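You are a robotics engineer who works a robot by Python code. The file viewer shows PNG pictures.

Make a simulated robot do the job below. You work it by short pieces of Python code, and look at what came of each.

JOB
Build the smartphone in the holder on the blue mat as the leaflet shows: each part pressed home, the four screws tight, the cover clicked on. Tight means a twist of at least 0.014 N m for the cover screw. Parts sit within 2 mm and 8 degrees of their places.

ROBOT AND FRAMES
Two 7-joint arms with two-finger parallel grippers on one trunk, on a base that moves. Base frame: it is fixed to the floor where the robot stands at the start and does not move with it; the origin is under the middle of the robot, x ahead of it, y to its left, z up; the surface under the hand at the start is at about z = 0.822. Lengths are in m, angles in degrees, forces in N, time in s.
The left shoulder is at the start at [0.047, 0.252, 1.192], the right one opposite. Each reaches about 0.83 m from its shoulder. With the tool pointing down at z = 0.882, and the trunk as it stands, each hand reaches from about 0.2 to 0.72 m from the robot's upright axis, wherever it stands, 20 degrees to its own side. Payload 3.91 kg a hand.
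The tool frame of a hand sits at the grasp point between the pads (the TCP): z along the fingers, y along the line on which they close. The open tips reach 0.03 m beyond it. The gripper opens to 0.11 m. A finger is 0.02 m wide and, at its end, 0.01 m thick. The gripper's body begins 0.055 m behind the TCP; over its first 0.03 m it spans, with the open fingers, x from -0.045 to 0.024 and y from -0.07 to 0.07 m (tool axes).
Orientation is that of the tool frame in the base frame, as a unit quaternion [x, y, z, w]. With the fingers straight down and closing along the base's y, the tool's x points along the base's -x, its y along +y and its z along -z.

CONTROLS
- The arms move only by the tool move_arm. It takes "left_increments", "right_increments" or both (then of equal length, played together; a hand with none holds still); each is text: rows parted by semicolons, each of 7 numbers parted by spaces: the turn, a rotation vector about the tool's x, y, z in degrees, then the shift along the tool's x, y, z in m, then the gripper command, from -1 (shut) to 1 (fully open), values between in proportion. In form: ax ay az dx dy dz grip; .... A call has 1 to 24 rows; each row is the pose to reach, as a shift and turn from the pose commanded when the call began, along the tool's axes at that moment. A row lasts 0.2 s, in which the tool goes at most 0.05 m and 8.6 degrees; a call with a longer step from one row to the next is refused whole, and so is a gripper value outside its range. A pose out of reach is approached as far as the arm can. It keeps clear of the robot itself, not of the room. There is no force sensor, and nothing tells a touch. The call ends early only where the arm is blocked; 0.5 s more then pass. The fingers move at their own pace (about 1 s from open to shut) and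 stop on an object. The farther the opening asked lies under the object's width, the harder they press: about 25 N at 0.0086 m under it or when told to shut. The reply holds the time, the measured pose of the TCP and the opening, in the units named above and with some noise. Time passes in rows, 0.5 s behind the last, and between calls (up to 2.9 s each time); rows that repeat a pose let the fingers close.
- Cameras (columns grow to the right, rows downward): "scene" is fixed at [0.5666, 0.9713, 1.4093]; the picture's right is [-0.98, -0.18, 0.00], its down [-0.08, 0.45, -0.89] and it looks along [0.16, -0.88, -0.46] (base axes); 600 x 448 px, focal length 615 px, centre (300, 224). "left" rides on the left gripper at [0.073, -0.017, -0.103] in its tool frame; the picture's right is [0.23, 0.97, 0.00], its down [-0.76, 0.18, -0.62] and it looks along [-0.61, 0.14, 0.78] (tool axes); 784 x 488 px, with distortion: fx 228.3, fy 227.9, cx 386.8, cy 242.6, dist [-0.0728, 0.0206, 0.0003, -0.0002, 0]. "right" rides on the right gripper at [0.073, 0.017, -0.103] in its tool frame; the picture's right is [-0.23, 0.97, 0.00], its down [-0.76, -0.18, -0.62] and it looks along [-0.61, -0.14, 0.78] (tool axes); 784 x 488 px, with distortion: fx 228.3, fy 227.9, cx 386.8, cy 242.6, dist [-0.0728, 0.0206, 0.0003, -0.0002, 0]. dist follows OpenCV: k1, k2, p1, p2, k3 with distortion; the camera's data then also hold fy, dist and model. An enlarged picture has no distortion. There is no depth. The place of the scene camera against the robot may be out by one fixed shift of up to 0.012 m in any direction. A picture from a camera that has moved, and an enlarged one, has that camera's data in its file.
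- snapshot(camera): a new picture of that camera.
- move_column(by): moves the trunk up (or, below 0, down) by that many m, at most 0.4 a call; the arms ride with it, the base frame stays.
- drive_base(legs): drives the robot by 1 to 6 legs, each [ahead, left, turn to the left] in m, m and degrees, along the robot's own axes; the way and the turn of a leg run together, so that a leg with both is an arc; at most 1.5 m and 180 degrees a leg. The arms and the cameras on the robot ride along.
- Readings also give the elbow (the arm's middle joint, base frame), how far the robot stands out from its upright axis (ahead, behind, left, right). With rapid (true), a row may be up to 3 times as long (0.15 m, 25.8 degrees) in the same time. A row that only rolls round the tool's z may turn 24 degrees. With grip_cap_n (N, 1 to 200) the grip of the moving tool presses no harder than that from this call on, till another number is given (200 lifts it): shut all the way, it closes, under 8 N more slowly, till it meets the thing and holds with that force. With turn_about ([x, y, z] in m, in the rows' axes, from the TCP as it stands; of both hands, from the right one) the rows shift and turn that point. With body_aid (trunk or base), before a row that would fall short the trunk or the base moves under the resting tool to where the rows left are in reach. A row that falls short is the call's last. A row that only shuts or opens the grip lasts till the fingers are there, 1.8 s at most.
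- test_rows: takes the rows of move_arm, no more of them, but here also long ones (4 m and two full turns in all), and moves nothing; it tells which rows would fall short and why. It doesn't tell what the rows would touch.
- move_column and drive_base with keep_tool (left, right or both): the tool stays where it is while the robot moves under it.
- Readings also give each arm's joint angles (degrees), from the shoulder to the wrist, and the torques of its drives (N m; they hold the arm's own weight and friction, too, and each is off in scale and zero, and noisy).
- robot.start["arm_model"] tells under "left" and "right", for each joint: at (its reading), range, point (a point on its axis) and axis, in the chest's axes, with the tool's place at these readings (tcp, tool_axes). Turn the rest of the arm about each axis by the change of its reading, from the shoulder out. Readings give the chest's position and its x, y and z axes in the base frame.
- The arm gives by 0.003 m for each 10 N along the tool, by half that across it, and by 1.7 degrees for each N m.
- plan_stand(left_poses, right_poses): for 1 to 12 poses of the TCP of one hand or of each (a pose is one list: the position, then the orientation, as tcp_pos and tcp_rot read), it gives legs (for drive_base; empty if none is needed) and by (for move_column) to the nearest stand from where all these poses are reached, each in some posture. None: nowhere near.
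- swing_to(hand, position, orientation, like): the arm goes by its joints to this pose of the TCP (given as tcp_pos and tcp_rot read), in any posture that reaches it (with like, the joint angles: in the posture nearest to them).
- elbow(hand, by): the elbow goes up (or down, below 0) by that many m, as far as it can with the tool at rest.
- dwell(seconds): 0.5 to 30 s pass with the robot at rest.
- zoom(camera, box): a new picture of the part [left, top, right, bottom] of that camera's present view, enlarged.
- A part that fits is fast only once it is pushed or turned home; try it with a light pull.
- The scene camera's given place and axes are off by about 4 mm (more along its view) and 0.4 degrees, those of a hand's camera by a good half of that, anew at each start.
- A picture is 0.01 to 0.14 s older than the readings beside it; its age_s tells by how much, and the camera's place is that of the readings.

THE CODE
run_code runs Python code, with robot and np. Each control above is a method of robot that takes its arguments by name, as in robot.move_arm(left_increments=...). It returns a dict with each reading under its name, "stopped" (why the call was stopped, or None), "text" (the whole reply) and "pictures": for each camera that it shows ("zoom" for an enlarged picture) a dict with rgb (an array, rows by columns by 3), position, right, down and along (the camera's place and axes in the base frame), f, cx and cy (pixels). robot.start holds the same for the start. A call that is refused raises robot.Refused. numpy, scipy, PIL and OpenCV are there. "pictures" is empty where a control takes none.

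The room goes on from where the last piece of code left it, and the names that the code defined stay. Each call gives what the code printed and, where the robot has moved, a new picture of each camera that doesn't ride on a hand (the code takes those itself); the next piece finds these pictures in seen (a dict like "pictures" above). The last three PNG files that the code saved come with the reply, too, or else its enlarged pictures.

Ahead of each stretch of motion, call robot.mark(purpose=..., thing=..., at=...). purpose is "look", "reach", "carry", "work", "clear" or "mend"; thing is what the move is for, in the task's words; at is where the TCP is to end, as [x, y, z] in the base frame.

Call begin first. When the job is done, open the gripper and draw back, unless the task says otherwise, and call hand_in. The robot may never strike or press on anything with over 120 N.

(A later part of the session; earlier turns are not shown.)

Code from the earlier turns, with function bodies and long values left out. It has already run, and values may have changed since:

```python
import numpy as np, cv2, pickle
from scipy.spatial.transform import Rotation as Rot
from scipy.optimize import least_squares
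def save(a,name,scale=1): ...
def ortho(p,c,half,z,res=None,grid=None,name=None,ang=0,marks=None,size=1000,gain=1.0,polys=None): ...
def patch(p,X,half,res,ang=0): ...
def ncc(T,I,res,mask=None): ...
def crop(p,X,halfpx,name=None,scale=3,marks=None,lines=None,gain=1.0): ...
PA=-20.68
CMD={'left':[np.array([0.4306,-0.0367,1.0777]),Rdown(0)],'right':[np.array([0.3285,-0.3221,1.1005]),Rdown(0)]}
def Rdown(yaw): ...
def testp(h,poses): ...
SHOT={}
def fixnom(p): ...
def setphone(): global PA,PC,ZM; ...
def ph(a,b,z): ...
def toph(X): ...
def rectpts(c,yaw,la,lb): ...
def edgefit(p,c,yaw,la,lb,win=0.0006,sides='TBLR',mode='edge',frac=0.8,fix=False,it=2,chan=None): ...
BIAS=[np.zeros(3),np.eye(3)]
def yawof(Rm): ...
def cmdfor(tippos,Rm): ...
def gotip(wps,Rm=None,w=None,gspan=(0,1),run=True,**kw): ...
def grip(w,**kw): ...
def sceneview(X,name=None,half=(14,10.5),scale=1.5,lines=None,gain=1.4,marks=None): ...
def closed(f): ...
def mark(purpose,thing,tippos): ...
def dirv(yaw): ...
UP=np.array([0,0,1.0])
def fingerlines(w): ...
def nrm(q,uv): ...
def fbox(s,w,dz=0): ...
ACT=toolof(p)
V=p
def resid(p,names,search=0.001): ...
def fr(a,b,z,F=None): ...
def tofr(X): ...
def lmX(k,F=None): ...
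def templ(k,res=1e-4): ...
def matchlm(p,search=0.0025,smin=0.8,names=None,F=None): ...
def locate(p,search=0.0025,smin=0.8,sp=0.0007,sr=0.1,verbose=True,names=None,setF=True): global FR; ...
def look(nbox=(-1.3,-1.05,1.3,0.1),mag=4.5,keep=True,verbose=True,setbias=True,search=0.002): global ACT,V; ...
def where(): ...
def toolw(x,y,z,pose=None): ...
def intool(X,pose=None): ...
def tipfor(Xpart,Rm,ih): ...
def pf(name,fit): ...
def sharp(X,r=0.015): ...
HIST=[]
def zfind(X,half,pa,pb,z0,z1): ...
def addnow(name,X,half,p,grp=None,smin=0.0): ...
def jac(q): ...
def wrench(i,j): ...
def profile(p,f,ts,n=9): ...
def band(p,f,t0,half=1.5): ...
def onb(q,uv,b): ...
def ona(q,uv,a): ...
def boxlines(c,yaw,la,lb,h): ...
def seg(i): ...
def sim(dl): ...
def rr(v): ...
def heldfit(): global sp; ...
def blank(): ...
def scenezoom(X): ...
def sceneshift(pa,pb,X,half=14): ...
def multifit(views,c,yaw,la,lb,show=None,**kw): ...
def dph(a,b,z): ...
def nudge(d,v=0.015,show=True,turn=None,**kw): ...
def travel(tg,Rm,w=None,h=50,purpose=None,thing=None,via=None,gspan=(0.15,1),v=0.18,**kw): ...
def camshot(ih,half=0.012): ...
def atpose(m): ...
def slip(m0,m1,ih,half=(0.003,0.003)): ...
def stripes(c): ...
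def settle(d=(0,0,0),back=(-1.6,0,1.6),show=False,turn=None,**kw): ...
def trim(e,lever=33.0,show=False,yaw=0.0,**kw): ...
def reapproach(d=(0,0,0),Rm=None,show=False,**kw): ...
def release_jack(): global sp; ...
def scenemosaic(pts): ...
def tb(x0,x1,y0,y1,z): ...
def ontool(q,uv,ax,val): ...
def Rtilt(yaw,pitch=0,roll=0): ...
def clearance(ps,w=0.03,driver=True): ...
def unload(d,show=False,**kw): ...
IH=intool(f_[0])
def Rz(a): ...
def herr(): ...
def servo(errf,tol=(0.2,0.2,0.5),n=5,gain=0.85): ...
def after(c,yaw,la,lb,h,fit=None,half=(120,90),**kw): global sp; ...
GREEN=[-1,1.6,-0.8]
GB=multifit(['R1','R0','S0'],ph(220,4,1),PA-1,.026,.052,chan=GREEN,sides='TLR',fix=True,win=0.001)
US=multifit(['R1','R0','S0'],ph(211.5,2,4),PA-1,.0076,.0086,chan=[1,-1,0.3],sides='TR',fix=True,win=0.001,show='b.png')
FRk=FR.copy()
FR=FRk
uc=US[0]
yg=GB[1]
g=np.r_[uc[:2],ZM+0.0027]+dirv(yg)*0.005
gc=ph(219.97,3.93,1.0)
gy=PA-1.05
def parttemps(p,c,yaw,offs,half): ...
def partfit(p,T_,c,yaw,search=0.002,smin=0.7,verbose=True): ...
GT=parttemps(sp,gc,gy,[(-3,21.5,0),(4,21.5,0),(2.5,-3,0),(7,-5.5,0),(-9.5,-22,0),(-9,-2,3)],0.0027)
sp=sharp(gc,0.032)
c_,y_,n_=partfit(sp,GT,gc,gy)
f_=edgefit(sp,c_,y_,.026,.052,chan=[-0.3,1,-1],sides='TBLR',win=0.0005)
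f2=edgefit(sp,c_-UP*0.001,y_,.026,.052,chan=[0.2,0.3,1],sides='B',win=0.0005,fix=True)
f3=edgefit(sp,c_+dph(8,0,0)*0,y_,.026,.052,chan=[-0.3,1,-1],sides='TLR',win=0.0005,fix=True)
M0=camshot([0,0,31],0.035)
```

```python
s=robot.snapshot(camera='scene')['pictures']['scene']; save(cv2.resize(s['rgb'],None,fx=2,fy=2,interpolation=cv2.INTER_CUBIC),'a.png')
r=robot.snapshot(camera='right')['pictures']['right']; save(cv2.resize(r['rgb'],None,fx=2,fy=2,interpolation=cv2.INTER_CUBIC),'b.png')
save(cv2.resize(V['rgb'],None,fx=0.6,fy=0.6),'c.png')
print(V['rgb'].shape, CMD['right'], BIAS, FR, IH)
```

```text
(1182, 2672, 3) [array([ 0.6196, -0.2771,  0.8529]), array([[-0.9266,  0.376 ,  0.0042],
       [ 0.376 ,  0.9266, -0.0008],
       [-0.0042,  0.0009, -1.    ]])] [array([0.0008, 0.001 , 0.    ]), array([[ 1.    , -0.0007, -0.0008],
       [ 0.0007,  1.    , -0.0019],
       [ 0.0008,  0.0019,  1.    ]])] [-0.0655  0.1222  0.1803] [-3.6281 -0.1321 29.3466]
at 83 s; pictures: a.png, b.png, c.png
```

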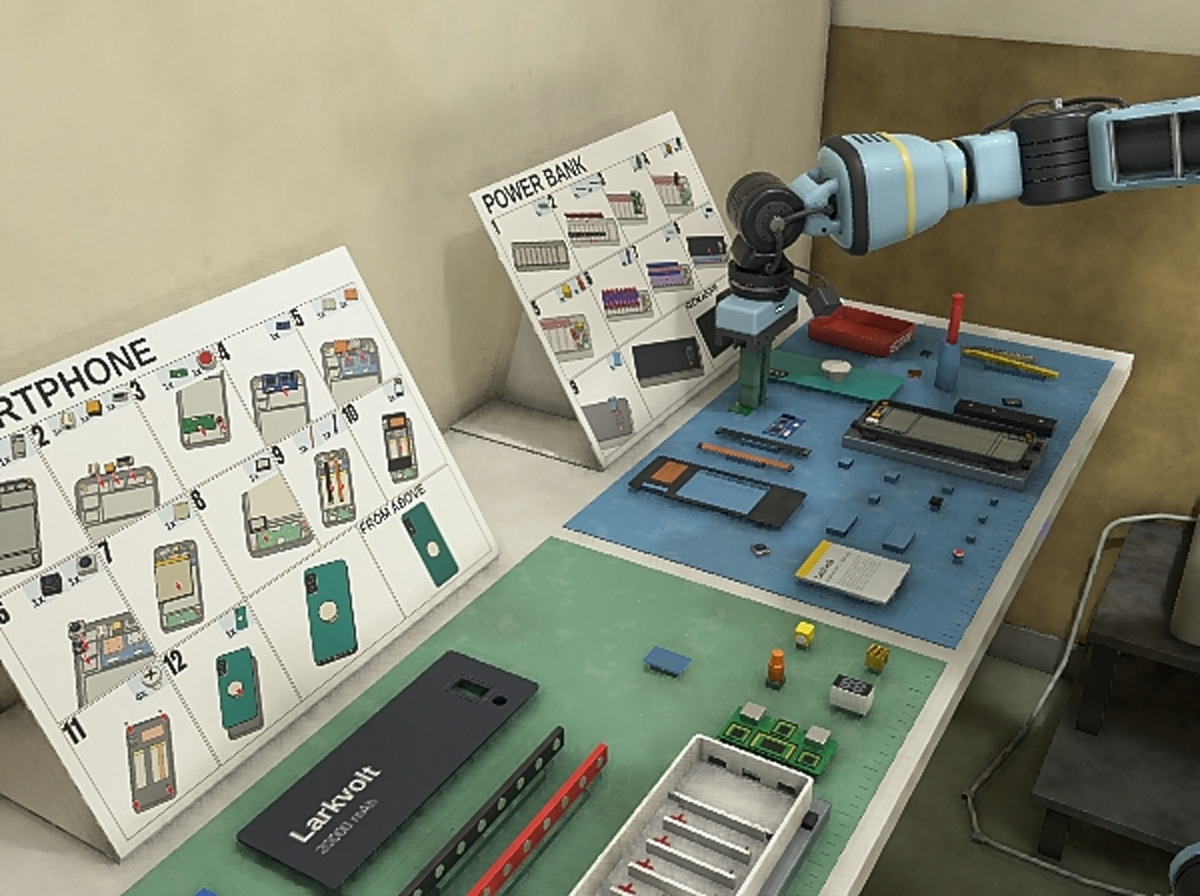

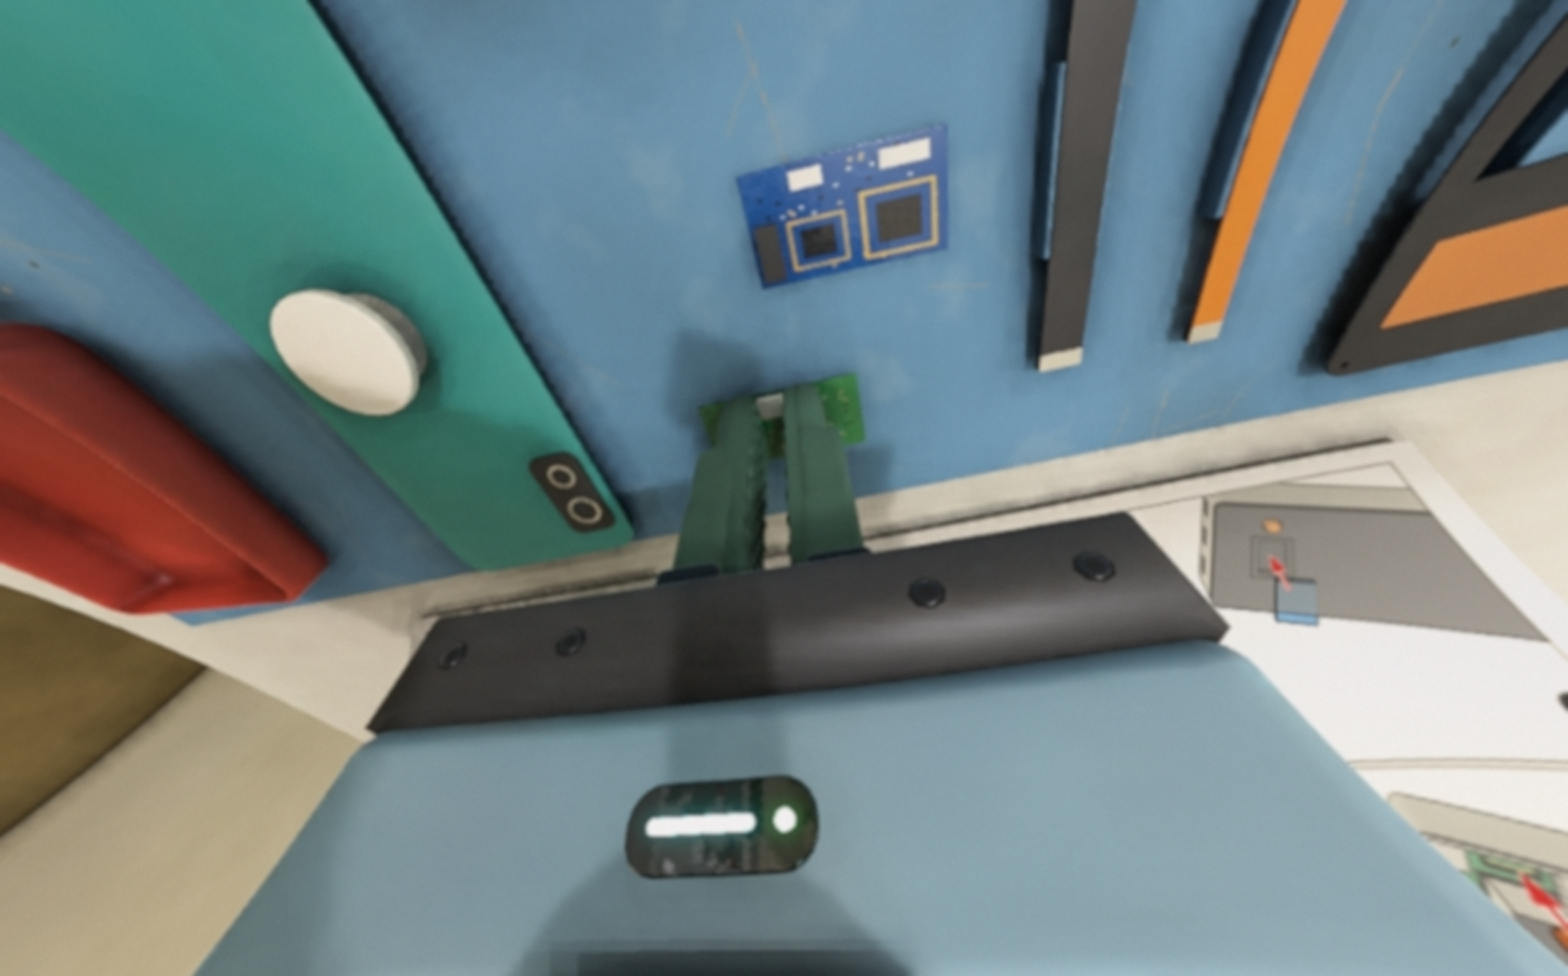

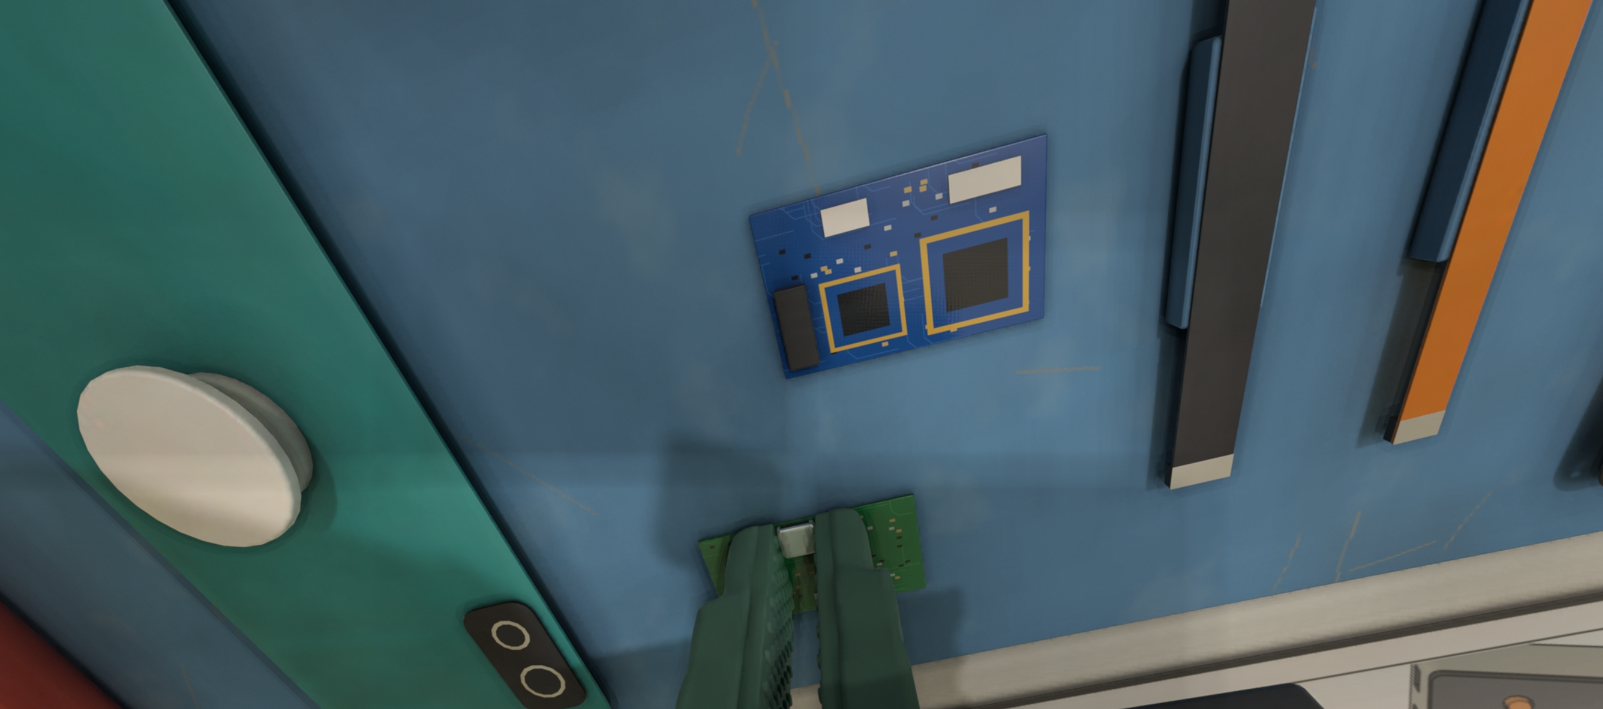

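```python
IH=np.array([-4.42,1.92,31.17]); DY=0.28
TGT=(-66.55,2.0)
Rm=Rdown(PA+FR[2]-DY)
BIAS[0]=np.array([0.0006,0.0005,-0.0001])
tg=tipfor(fr(TGT[0]+0.2,TGT[1],27.0),Rm,IH); print(tofr(tg))
ps,gs=travel(tg,Rm,h=45,run=False); print(len(ps),clearance(ps,0.01),testp('right',ps))
mark('carry','green sub-board',tipfor(fr(*TGT,18.4),Rm,IH))
travel(tg,Rm,h=45)
look()
print('board',tofr(toolw(*IH)).round(2))
M1=camshot(IH,0.03)
c=toolw(*IH); yw=yawof(ACT[1])+DY
P=sharp(c,0.035)
crop(P,c,(260,170),'a.png',scale=3,lines=[closed(rectpts(c,yw,0.026,0.052)),closed(rectpts(fr(*TGT,18.9),PA+FR[2],0.0266,0.0526))],gain=1.3)
save(cv2.resize(V['rgb'],None,fx=0.6,fy=0.6),'b.png')
```

```text
[-70.7793   0.1016  28.17  ]
13 (np.float64(80.6), 8, 0) every row is in reach
t 86.2 tcp [ 0.3521 -0.1784  0.8793] -cmd mm [ 1.4 -0.6  0.2] rot err [-0.21  0.13 -0.12] w 0.0086 q [76.4, 72.4, -79.5, 136.8, -113.4, 82.6, -93.7] elb [0.1969, -0.4424, 1.1221] chest [0.0697, 0.12, 1.1977]
located on 57 of 61 (2 frame) median 0.04 shift [-0.6  0.2 -0.4] turn [-0.01 -0.06 -0.06] FR [-0.17  0.11  0.14]
R59 tip(frame) [-71.2   -0.17  28.11] yaw-PA -0.39 tilt [-0.35  0.08] act-cmd mm [ 0.07  0.65 -0.16]
board [-66.76   1.71  26.93]
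at 86 s; pictures: scene, a.png, b.png
```

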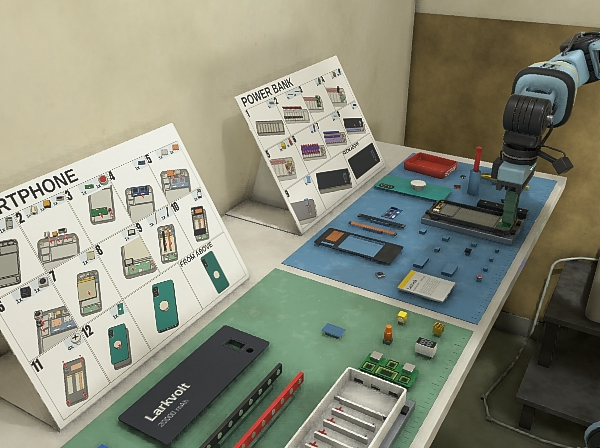

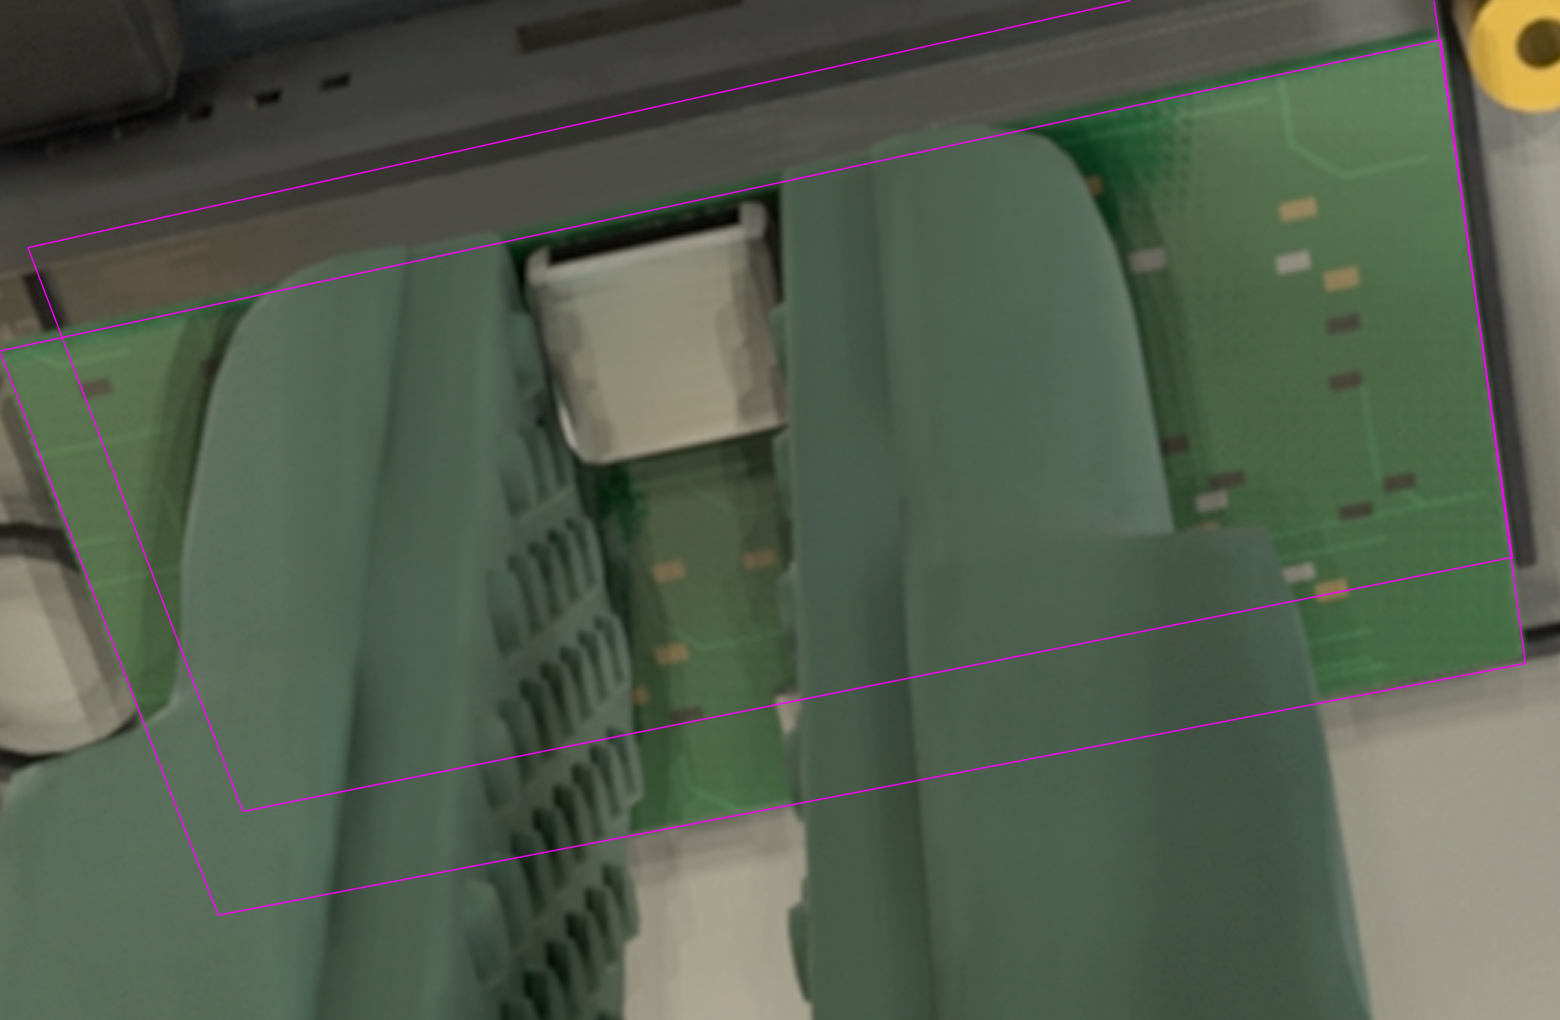

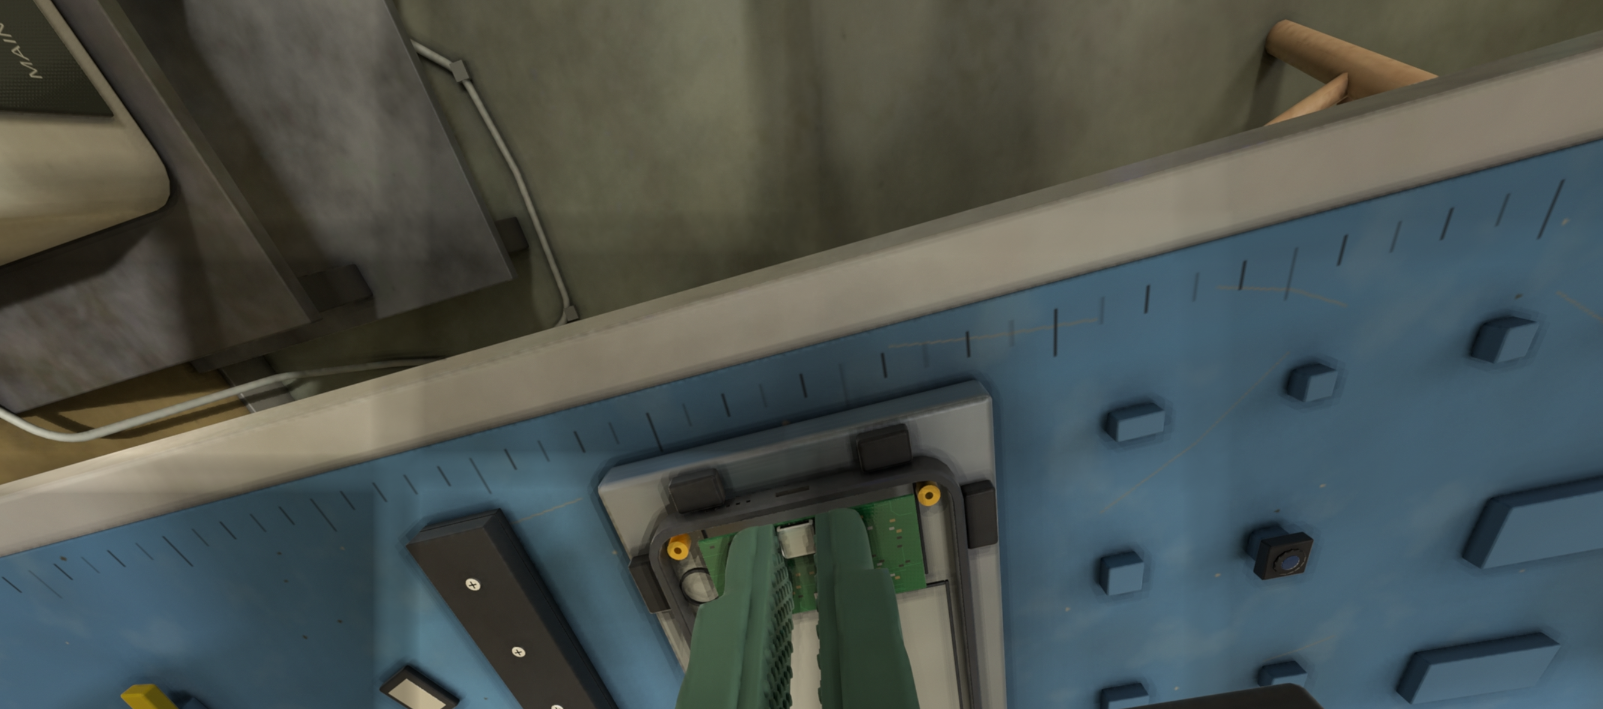

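```python
A0=[h for h in HIST if h['n']=='R58'][0]['act']
print('tilt at grasp',Rot.from_matrix(A0[1]@Rdown(yawof(A0[1])).T).as_rotvec(degrees=True).round(2))
for sides,fix in (('TBLR',False),('BL',True),('TBL',True),('BLR',True)):
    f=edgefit(P,c,yw,0.026,0.052,sides=sides,fix=fix,chan=[-0.3,1,-0.7],frac=0.95); pf(sides,f); print('   ih',intool(f[0]).round(2),'dy %.2f'%(f[1]-yawof(ACT[1])))
print(slip(M0,M1,intool(toolw(2,20,31.17)),half=(0.004,0.003)))
ortho(P,c,0.034,c[2],size=1500,ang=PA,polys=[rectpts(c,yw,0.026,0.052)],name='a.png',gain=1.2);
```

```text
tilt at grasp [ 0.06 -0.29  0.  ]
TBLR fr [-67.01   1.68  26.93] yaw-PA 0.02 size 26.28 x 52.14 res 0.023
   ih [-4.17  1.89 31.17] dy 0.41
BL fr [-67.15   1.75  26.93] yaw-PA -0.00 size 26.00 x 52.00 res 0.020
   ih [-4.03  1.96 31.17] dy 0.39
TBL fr [-67.08   1.75  26.93] yaw-PA -0.19 size 26.00 x 52.00 res 0.037
   ih [-4.1   1.96 31.17] dy 0.20
BLR fr [-67.15   1.67  26.93] yaw-PA 0.06 size 26.00 x 52.00 res 0.045
   ih [-4.03  1.88 31.17] dy 0.45
(array([-0.0059,  0.0151]), 0.85)
at 86 s; pictures: a.png
```

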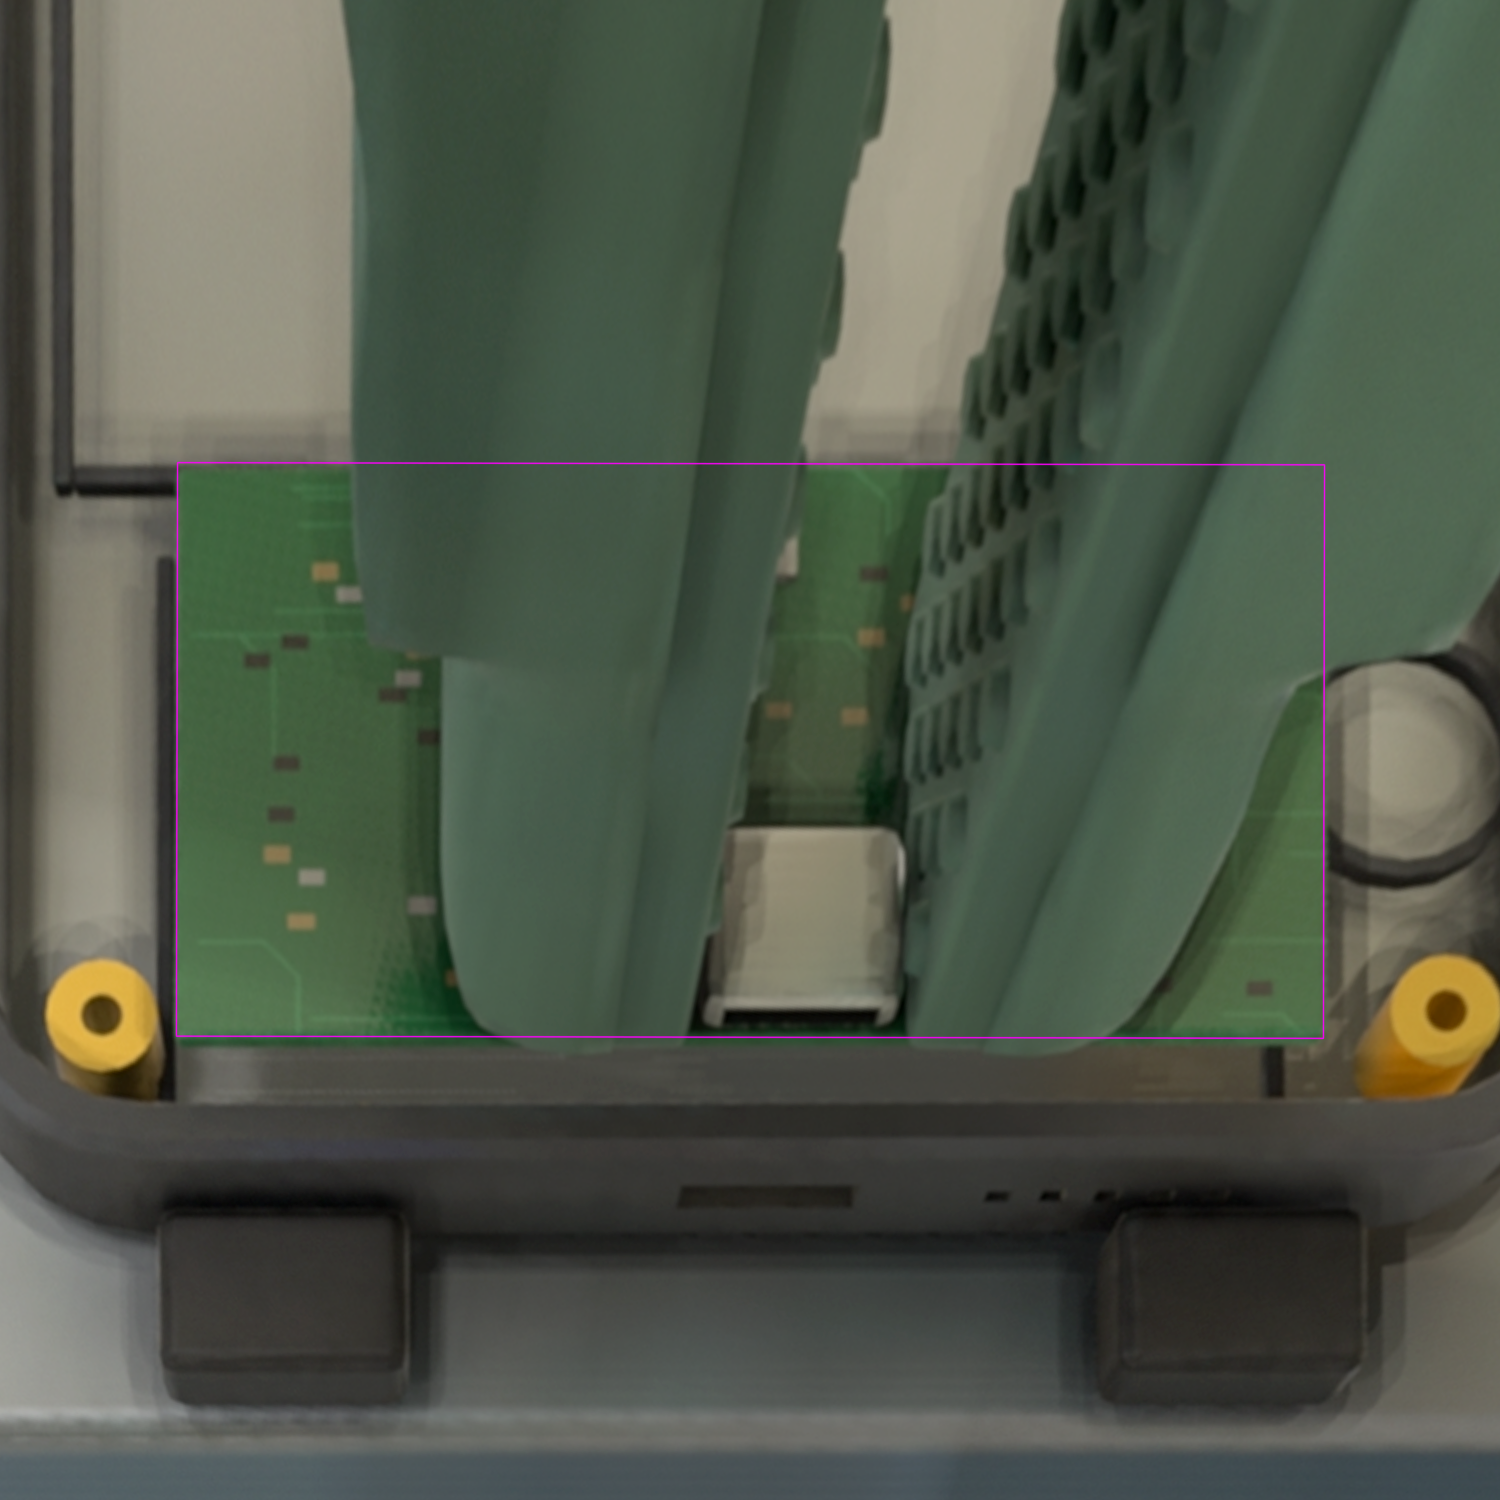

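```python
IH=np.array([-4.38,1.92,31.17]); DY=0.32
Rm=Rdown(PA+FR[2]-DY)
ZT=20.5
gotip([tipfor(fr(TGT[0]+0.05,TGT[1],ZT),Rm,IH)],Rm,v=0.03,acc=0.08)
look()
herr=lambda: np.array([*TGT,ZT])-tofr(toolw(*IH))
print(herr().round(2),'yaw err %.2f'%(PA+FR[2]-yawof(ACT[1])-DY))
def held(la,lb,name='a.png',half=None,size=1300,extra=None):
    c=toolw(*IH); yw=yawof(ACT[1])+DY; half=half or max(la,lb)*0.68
    P=sharp(c,half*1.05)
    ortho(P,c,half,c[2],size=size,ang=PA,polys=[rectpts(c,yw,la,lb)]+(extra or []),name=name,gain=1.25); return P
P=held(0.026,0.052)
```

```text
t 87.1 tcp [ 0.3517 -0.1765  0.8725] -cmd mm [ 0.6  1.4 -0.1] rot err [-0.07  0.35  0.03] w 0.0086 q [75.7, 72.1, -79.8, 135.9, -114.0, 81.5, -94.7] elb [0.2019, -0.4367, 1.1228] chest [0.0697, 0.12, 1.1977]
located on 53 of 56 (3 frame) median 0.03 shift [ 0.5 -0.2  0.3] turn [-0.06 -0.1   0.03] FR [-0.16  0.11  0.12]
R60 tip(frame) [-70.64   0.63  21.13] yaw-PA 0.12 tilt [0.15 0.25] act-cmd mm [ 0.63  0.99 -0.71]
[-0.28 -0.55  0.56] yaw err -0.32
at 87 s; pictures: scene, a.png
```

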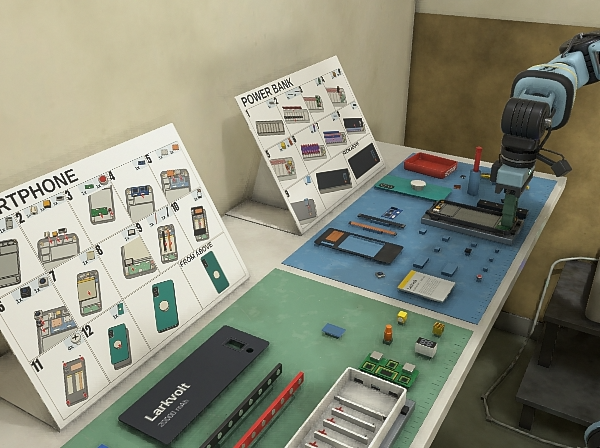

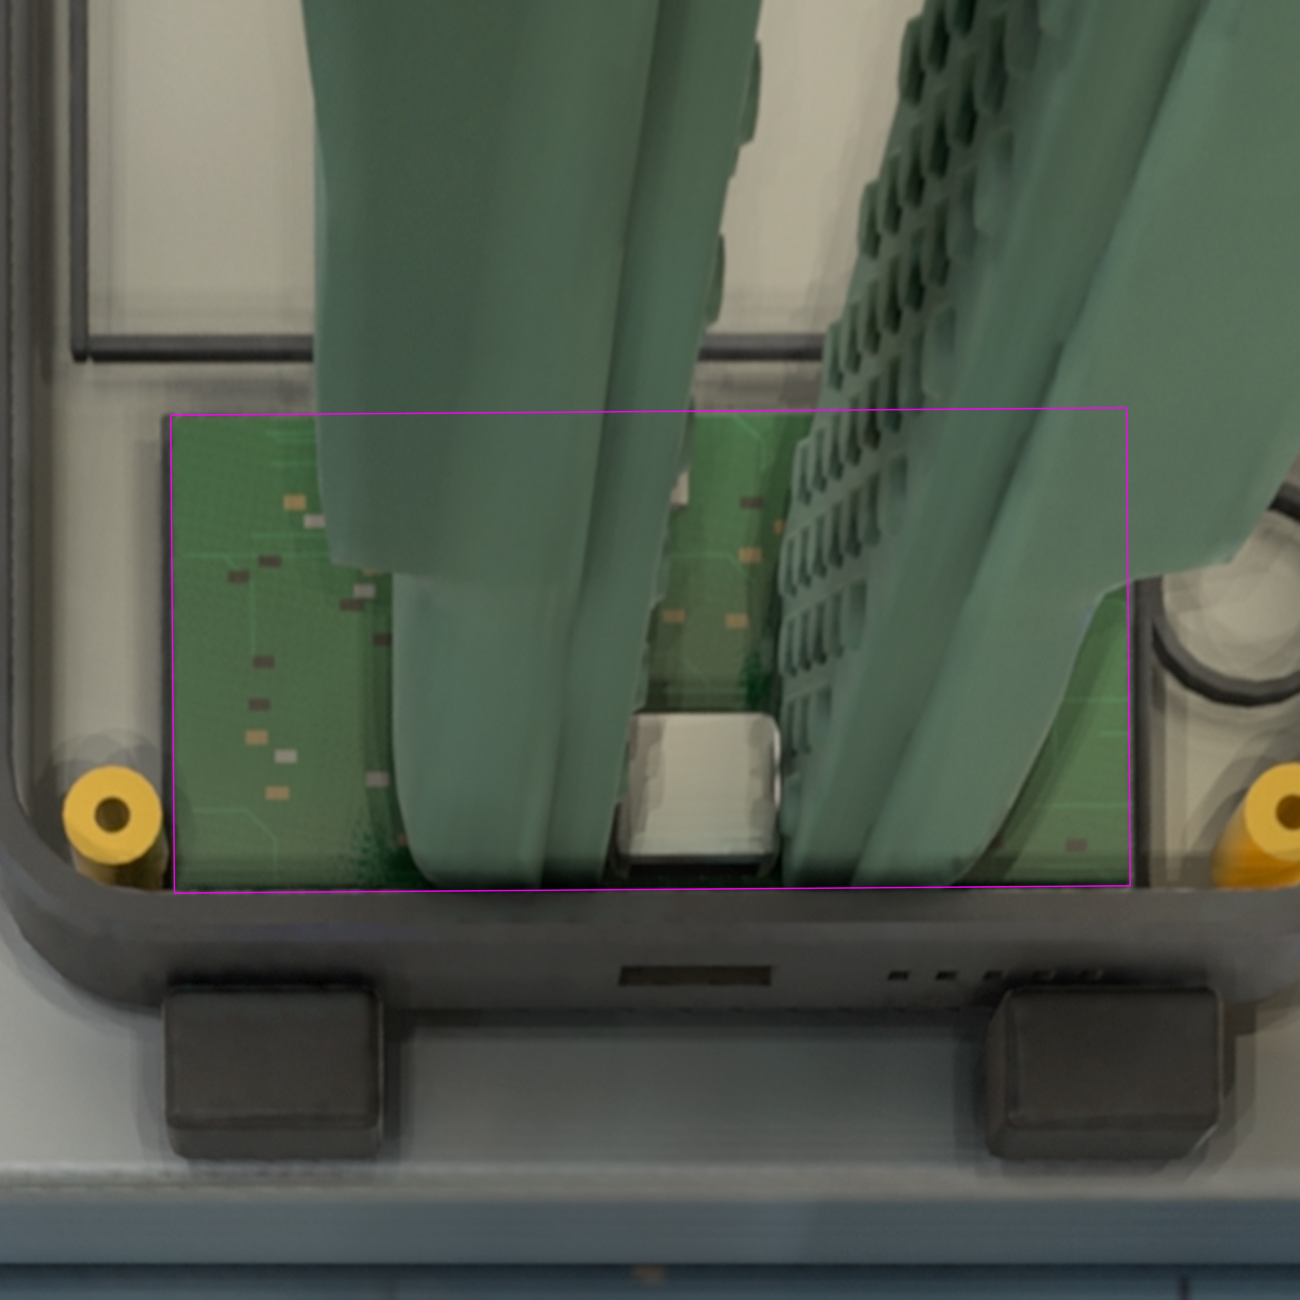

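```python
nudge(dph(-0.25,-0.5,0),turn=Rz(-0.25)); look(); ZT=19.9
print(herr().round(2),'yaw err %.2f'%(PA+FR[2]-yawof(ACT[1])-DY))
P=held(0.026,0.052)
```

```text
t 87.9 tcp [ 0.3511 -0.1766  0.8719] -cmd mm [ 0.4  1.6 -0.7] rot err [ 0.03  0.22 -0.08] w 0.0086 q [75.6, 72.3, -79.8, 136.1, -114.0, 81.3, -94.3] elb [0.1977, -0.4377, 1.1205] chest [0.0697, 0.12, 1.1977]
located on 51 of 54 (3 frame) median 0.03 shift [ 1.  -0.1  0.4] turn [ 0.03 -0.04  0.06] FR [-0.16  0.11  0.11]
R61 tip(frame) [-71.22  -0.01  21.11] yaw-PA -0.28 tilt [0.19 0.22] act-cmd mm [ 0.27  0.97 -0.72]
[ 0.29  0.12 -0.02] yaw err 0.07
at 88 s; pictures: scene, a.png
```

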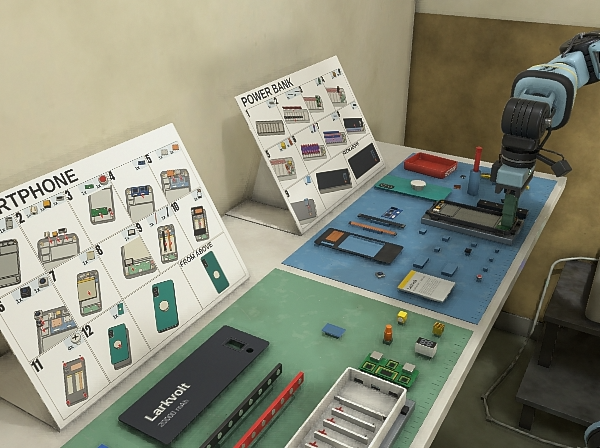

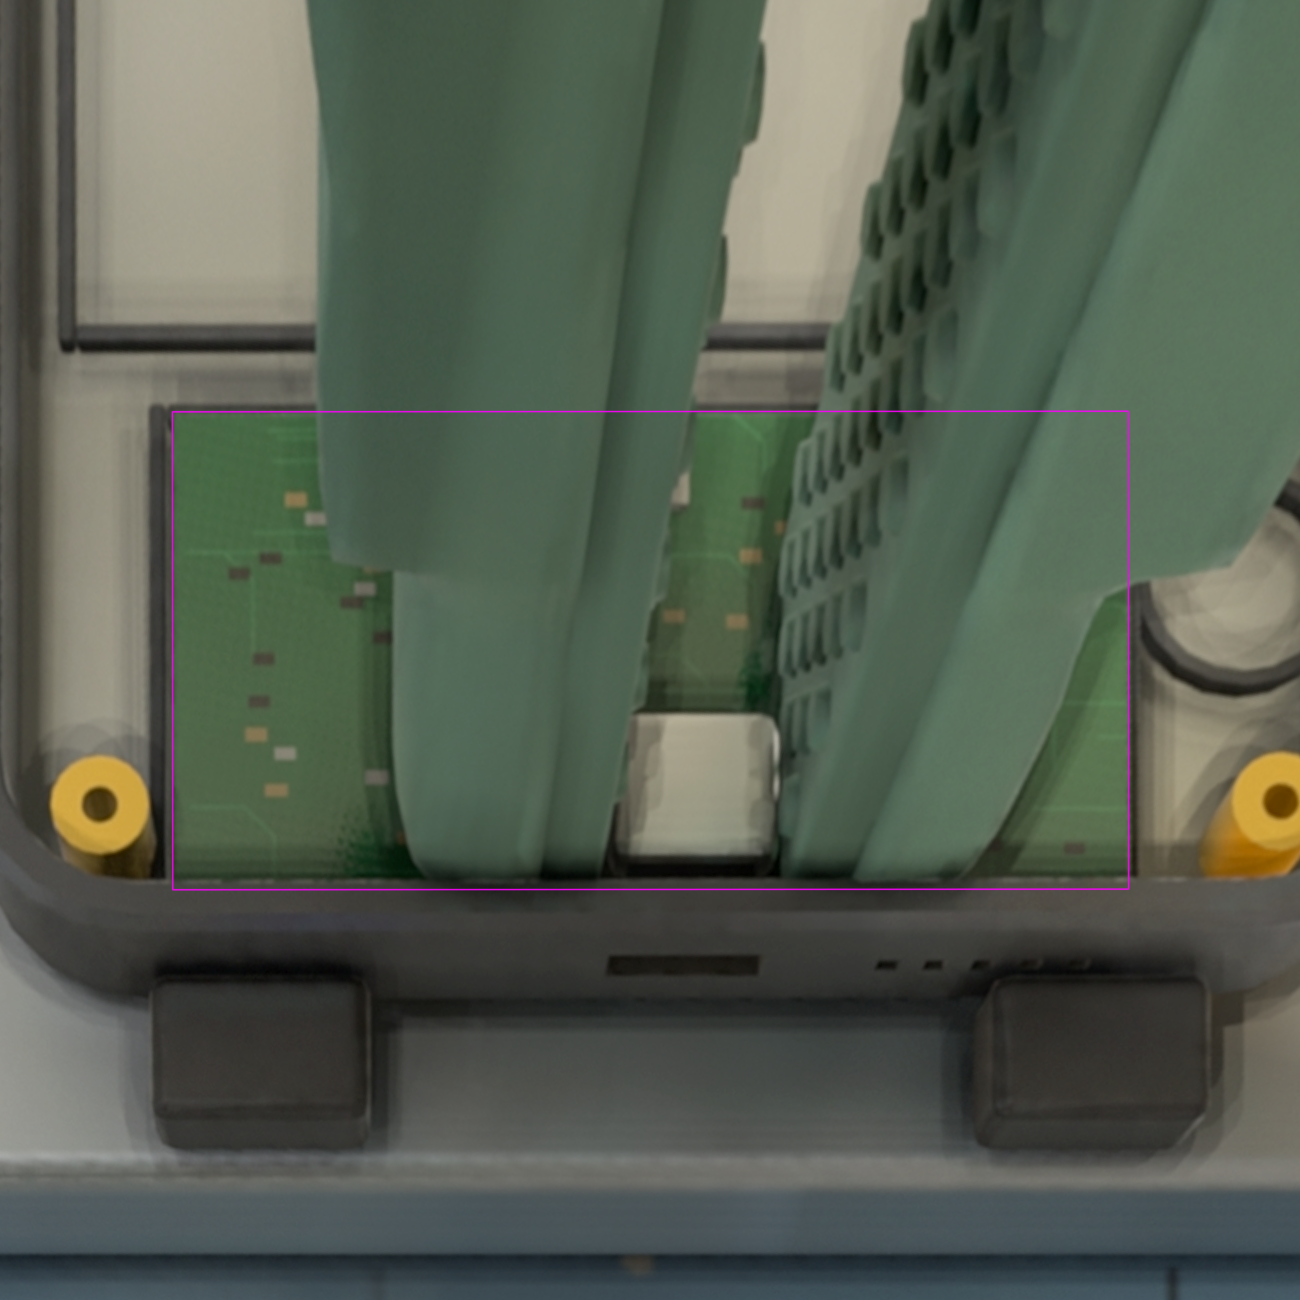

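```python
nudge(dph(0.2,0.05,-1.6),v=0.008); look(setbias=False); ZT=18.4
print(herr().round(2),'yaw err %.2f'%(PA+FR[2]-yawof(ACT[1])-DY))
M2=camshot(IH,0.03); print(slip(M1,M2,np.array([2,20,31.17]),half=(0.004,0.003)),slip(M1,M2,np.array([-8,20,31.17]),half=(0.004,0.003)))
P=held(0.026,0.052)
```

```text
t 88.7 tcp [ 0.3512 -0.1776  0.8722] -cmd mm [0.3 0.7 1.2] rot err [-0.11  0.12 -0.08] w 0.0086 q [75.4, 72.3, -79.8, 135.9, -114.3, 81.2, -94.3] elb [0.1977, -0.4377, 1.1205] chest [0.0697, 0.1201, 1.1978]
located on 49 of 54 (3 frame) median 0.04 shift [ 0.3  0.5 -0.8] turn [ 0.01  0.08 -0.02] FR [-0.19  0.12  0.12]
R62 tip(frame) [-70.38   0.14  20.2 ] yaw-PA -0.33 tilt [0.14 0.08] act-cmd mm [ 0.81  0.86 -0.03]
[-0.57 -0.03 -0.62] yaw err 0.14
(array([-0.0676,  0.0459]), 0.96) (array([-0.1466,  0.0234]), 0.97)
at 89 s; pictures: scene, a.png
```

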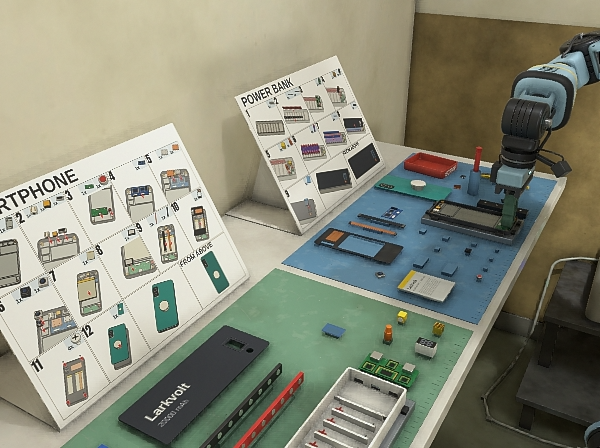

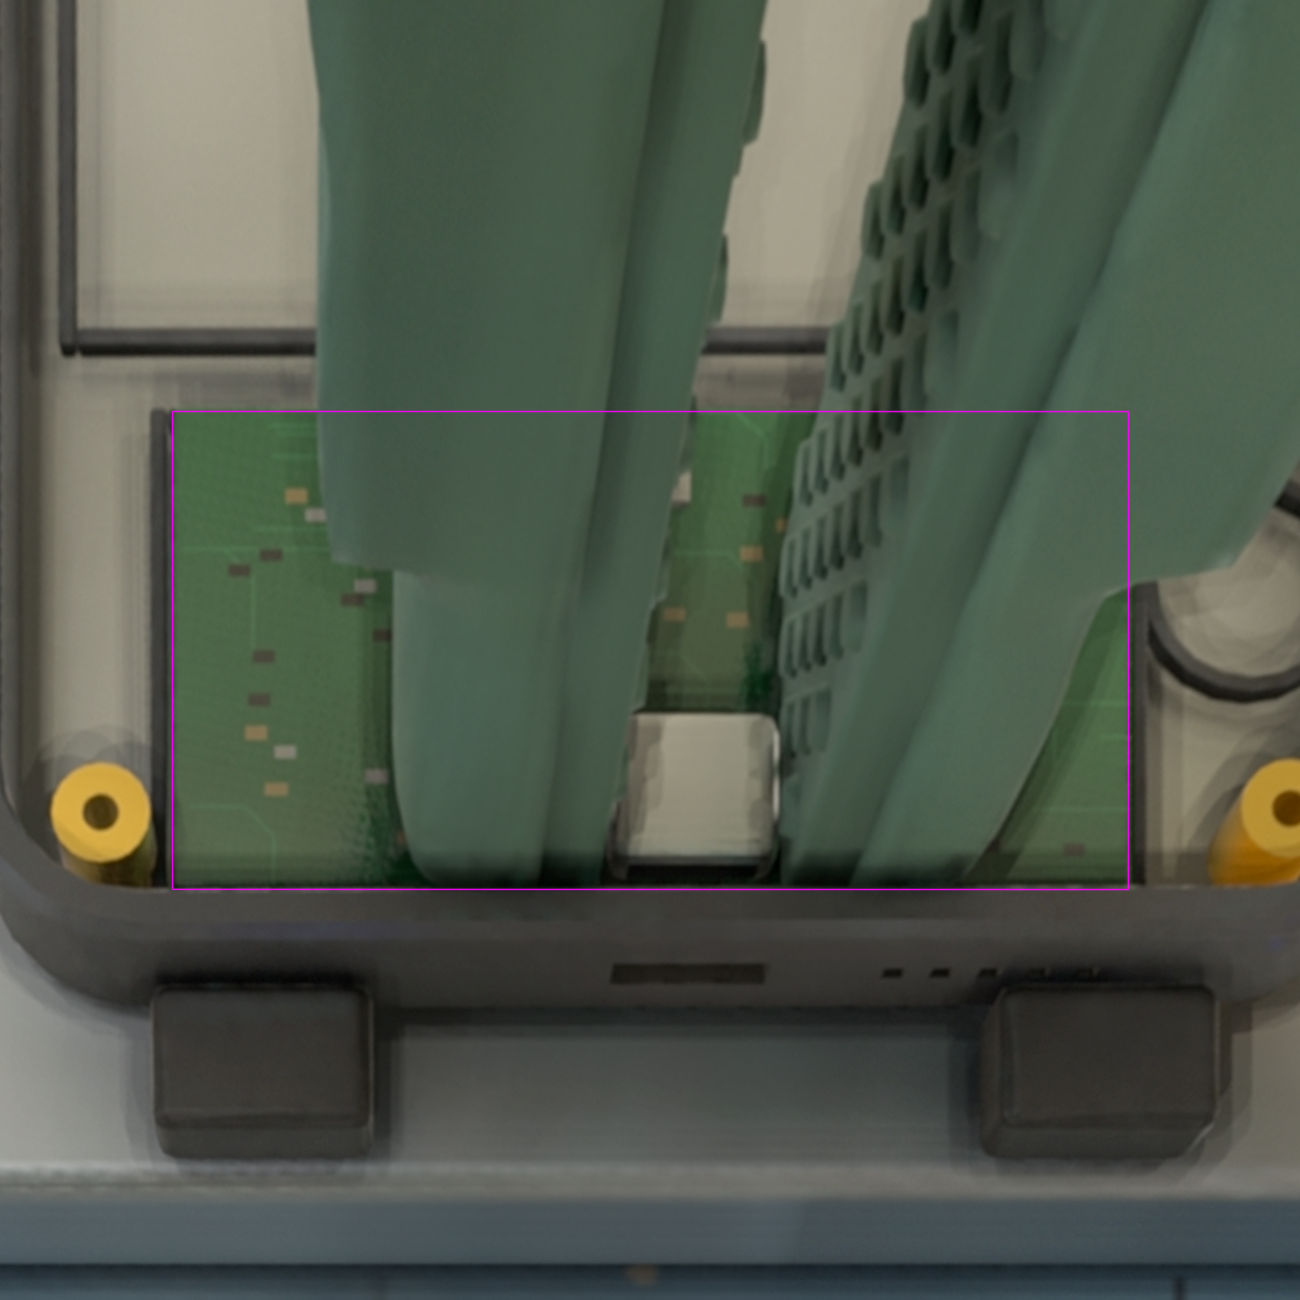

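```python
nudge(dph(-0.65,0.0,-0.4),v=0.008); look(setbias=False)
print(herr().round(2),'yaw err %.2f'%(PA+FR[2]-yawof(ACT[1])-DY))
M3=camshot(IH,0.03); print(slip(M1,M3,np.array([2,20,31.17]),half=(0.004,0.003)),slip(M1,M3,np.array([-8,20,31.17]),half=(0.004,0.003)))
P=held(0.026,0.052)
```

```text
t 89.2 tcp [ 0.3513 -0.177   0.8706] -cmd mm [ 1.1  1.  -0. ] rot err [ 0.03  0.22 -0.19] w 0.0086 q [75.3, 72.3, -79.9, 135.9, -114.3, 81.1, -94.3] elb [0.1977, -0.4377, 1.1205] chest [0.0697, 0.12, 1.1977]
located on 53 of 57 (3 frame) median 0.04 shift [-0.3  0.1 -0.3] turn [-0.04  0.02 -0.08] FR [-0.28 -0.19  0.06]
R63 tip(frame) [-70.91  -0.05  19.11] yaw-PA -0.35 tilt [0.17 0.21] act-cmd mm [ 0.74  0.45 -0.72]
[-0.02  0.16  0.47] yaw err 0.09
(array([-0.1312,  0.0436]), 0.93) (array([-0.2001,  0.032 ]), 0.96)
at 89 s; pictures: scene, a.png
```

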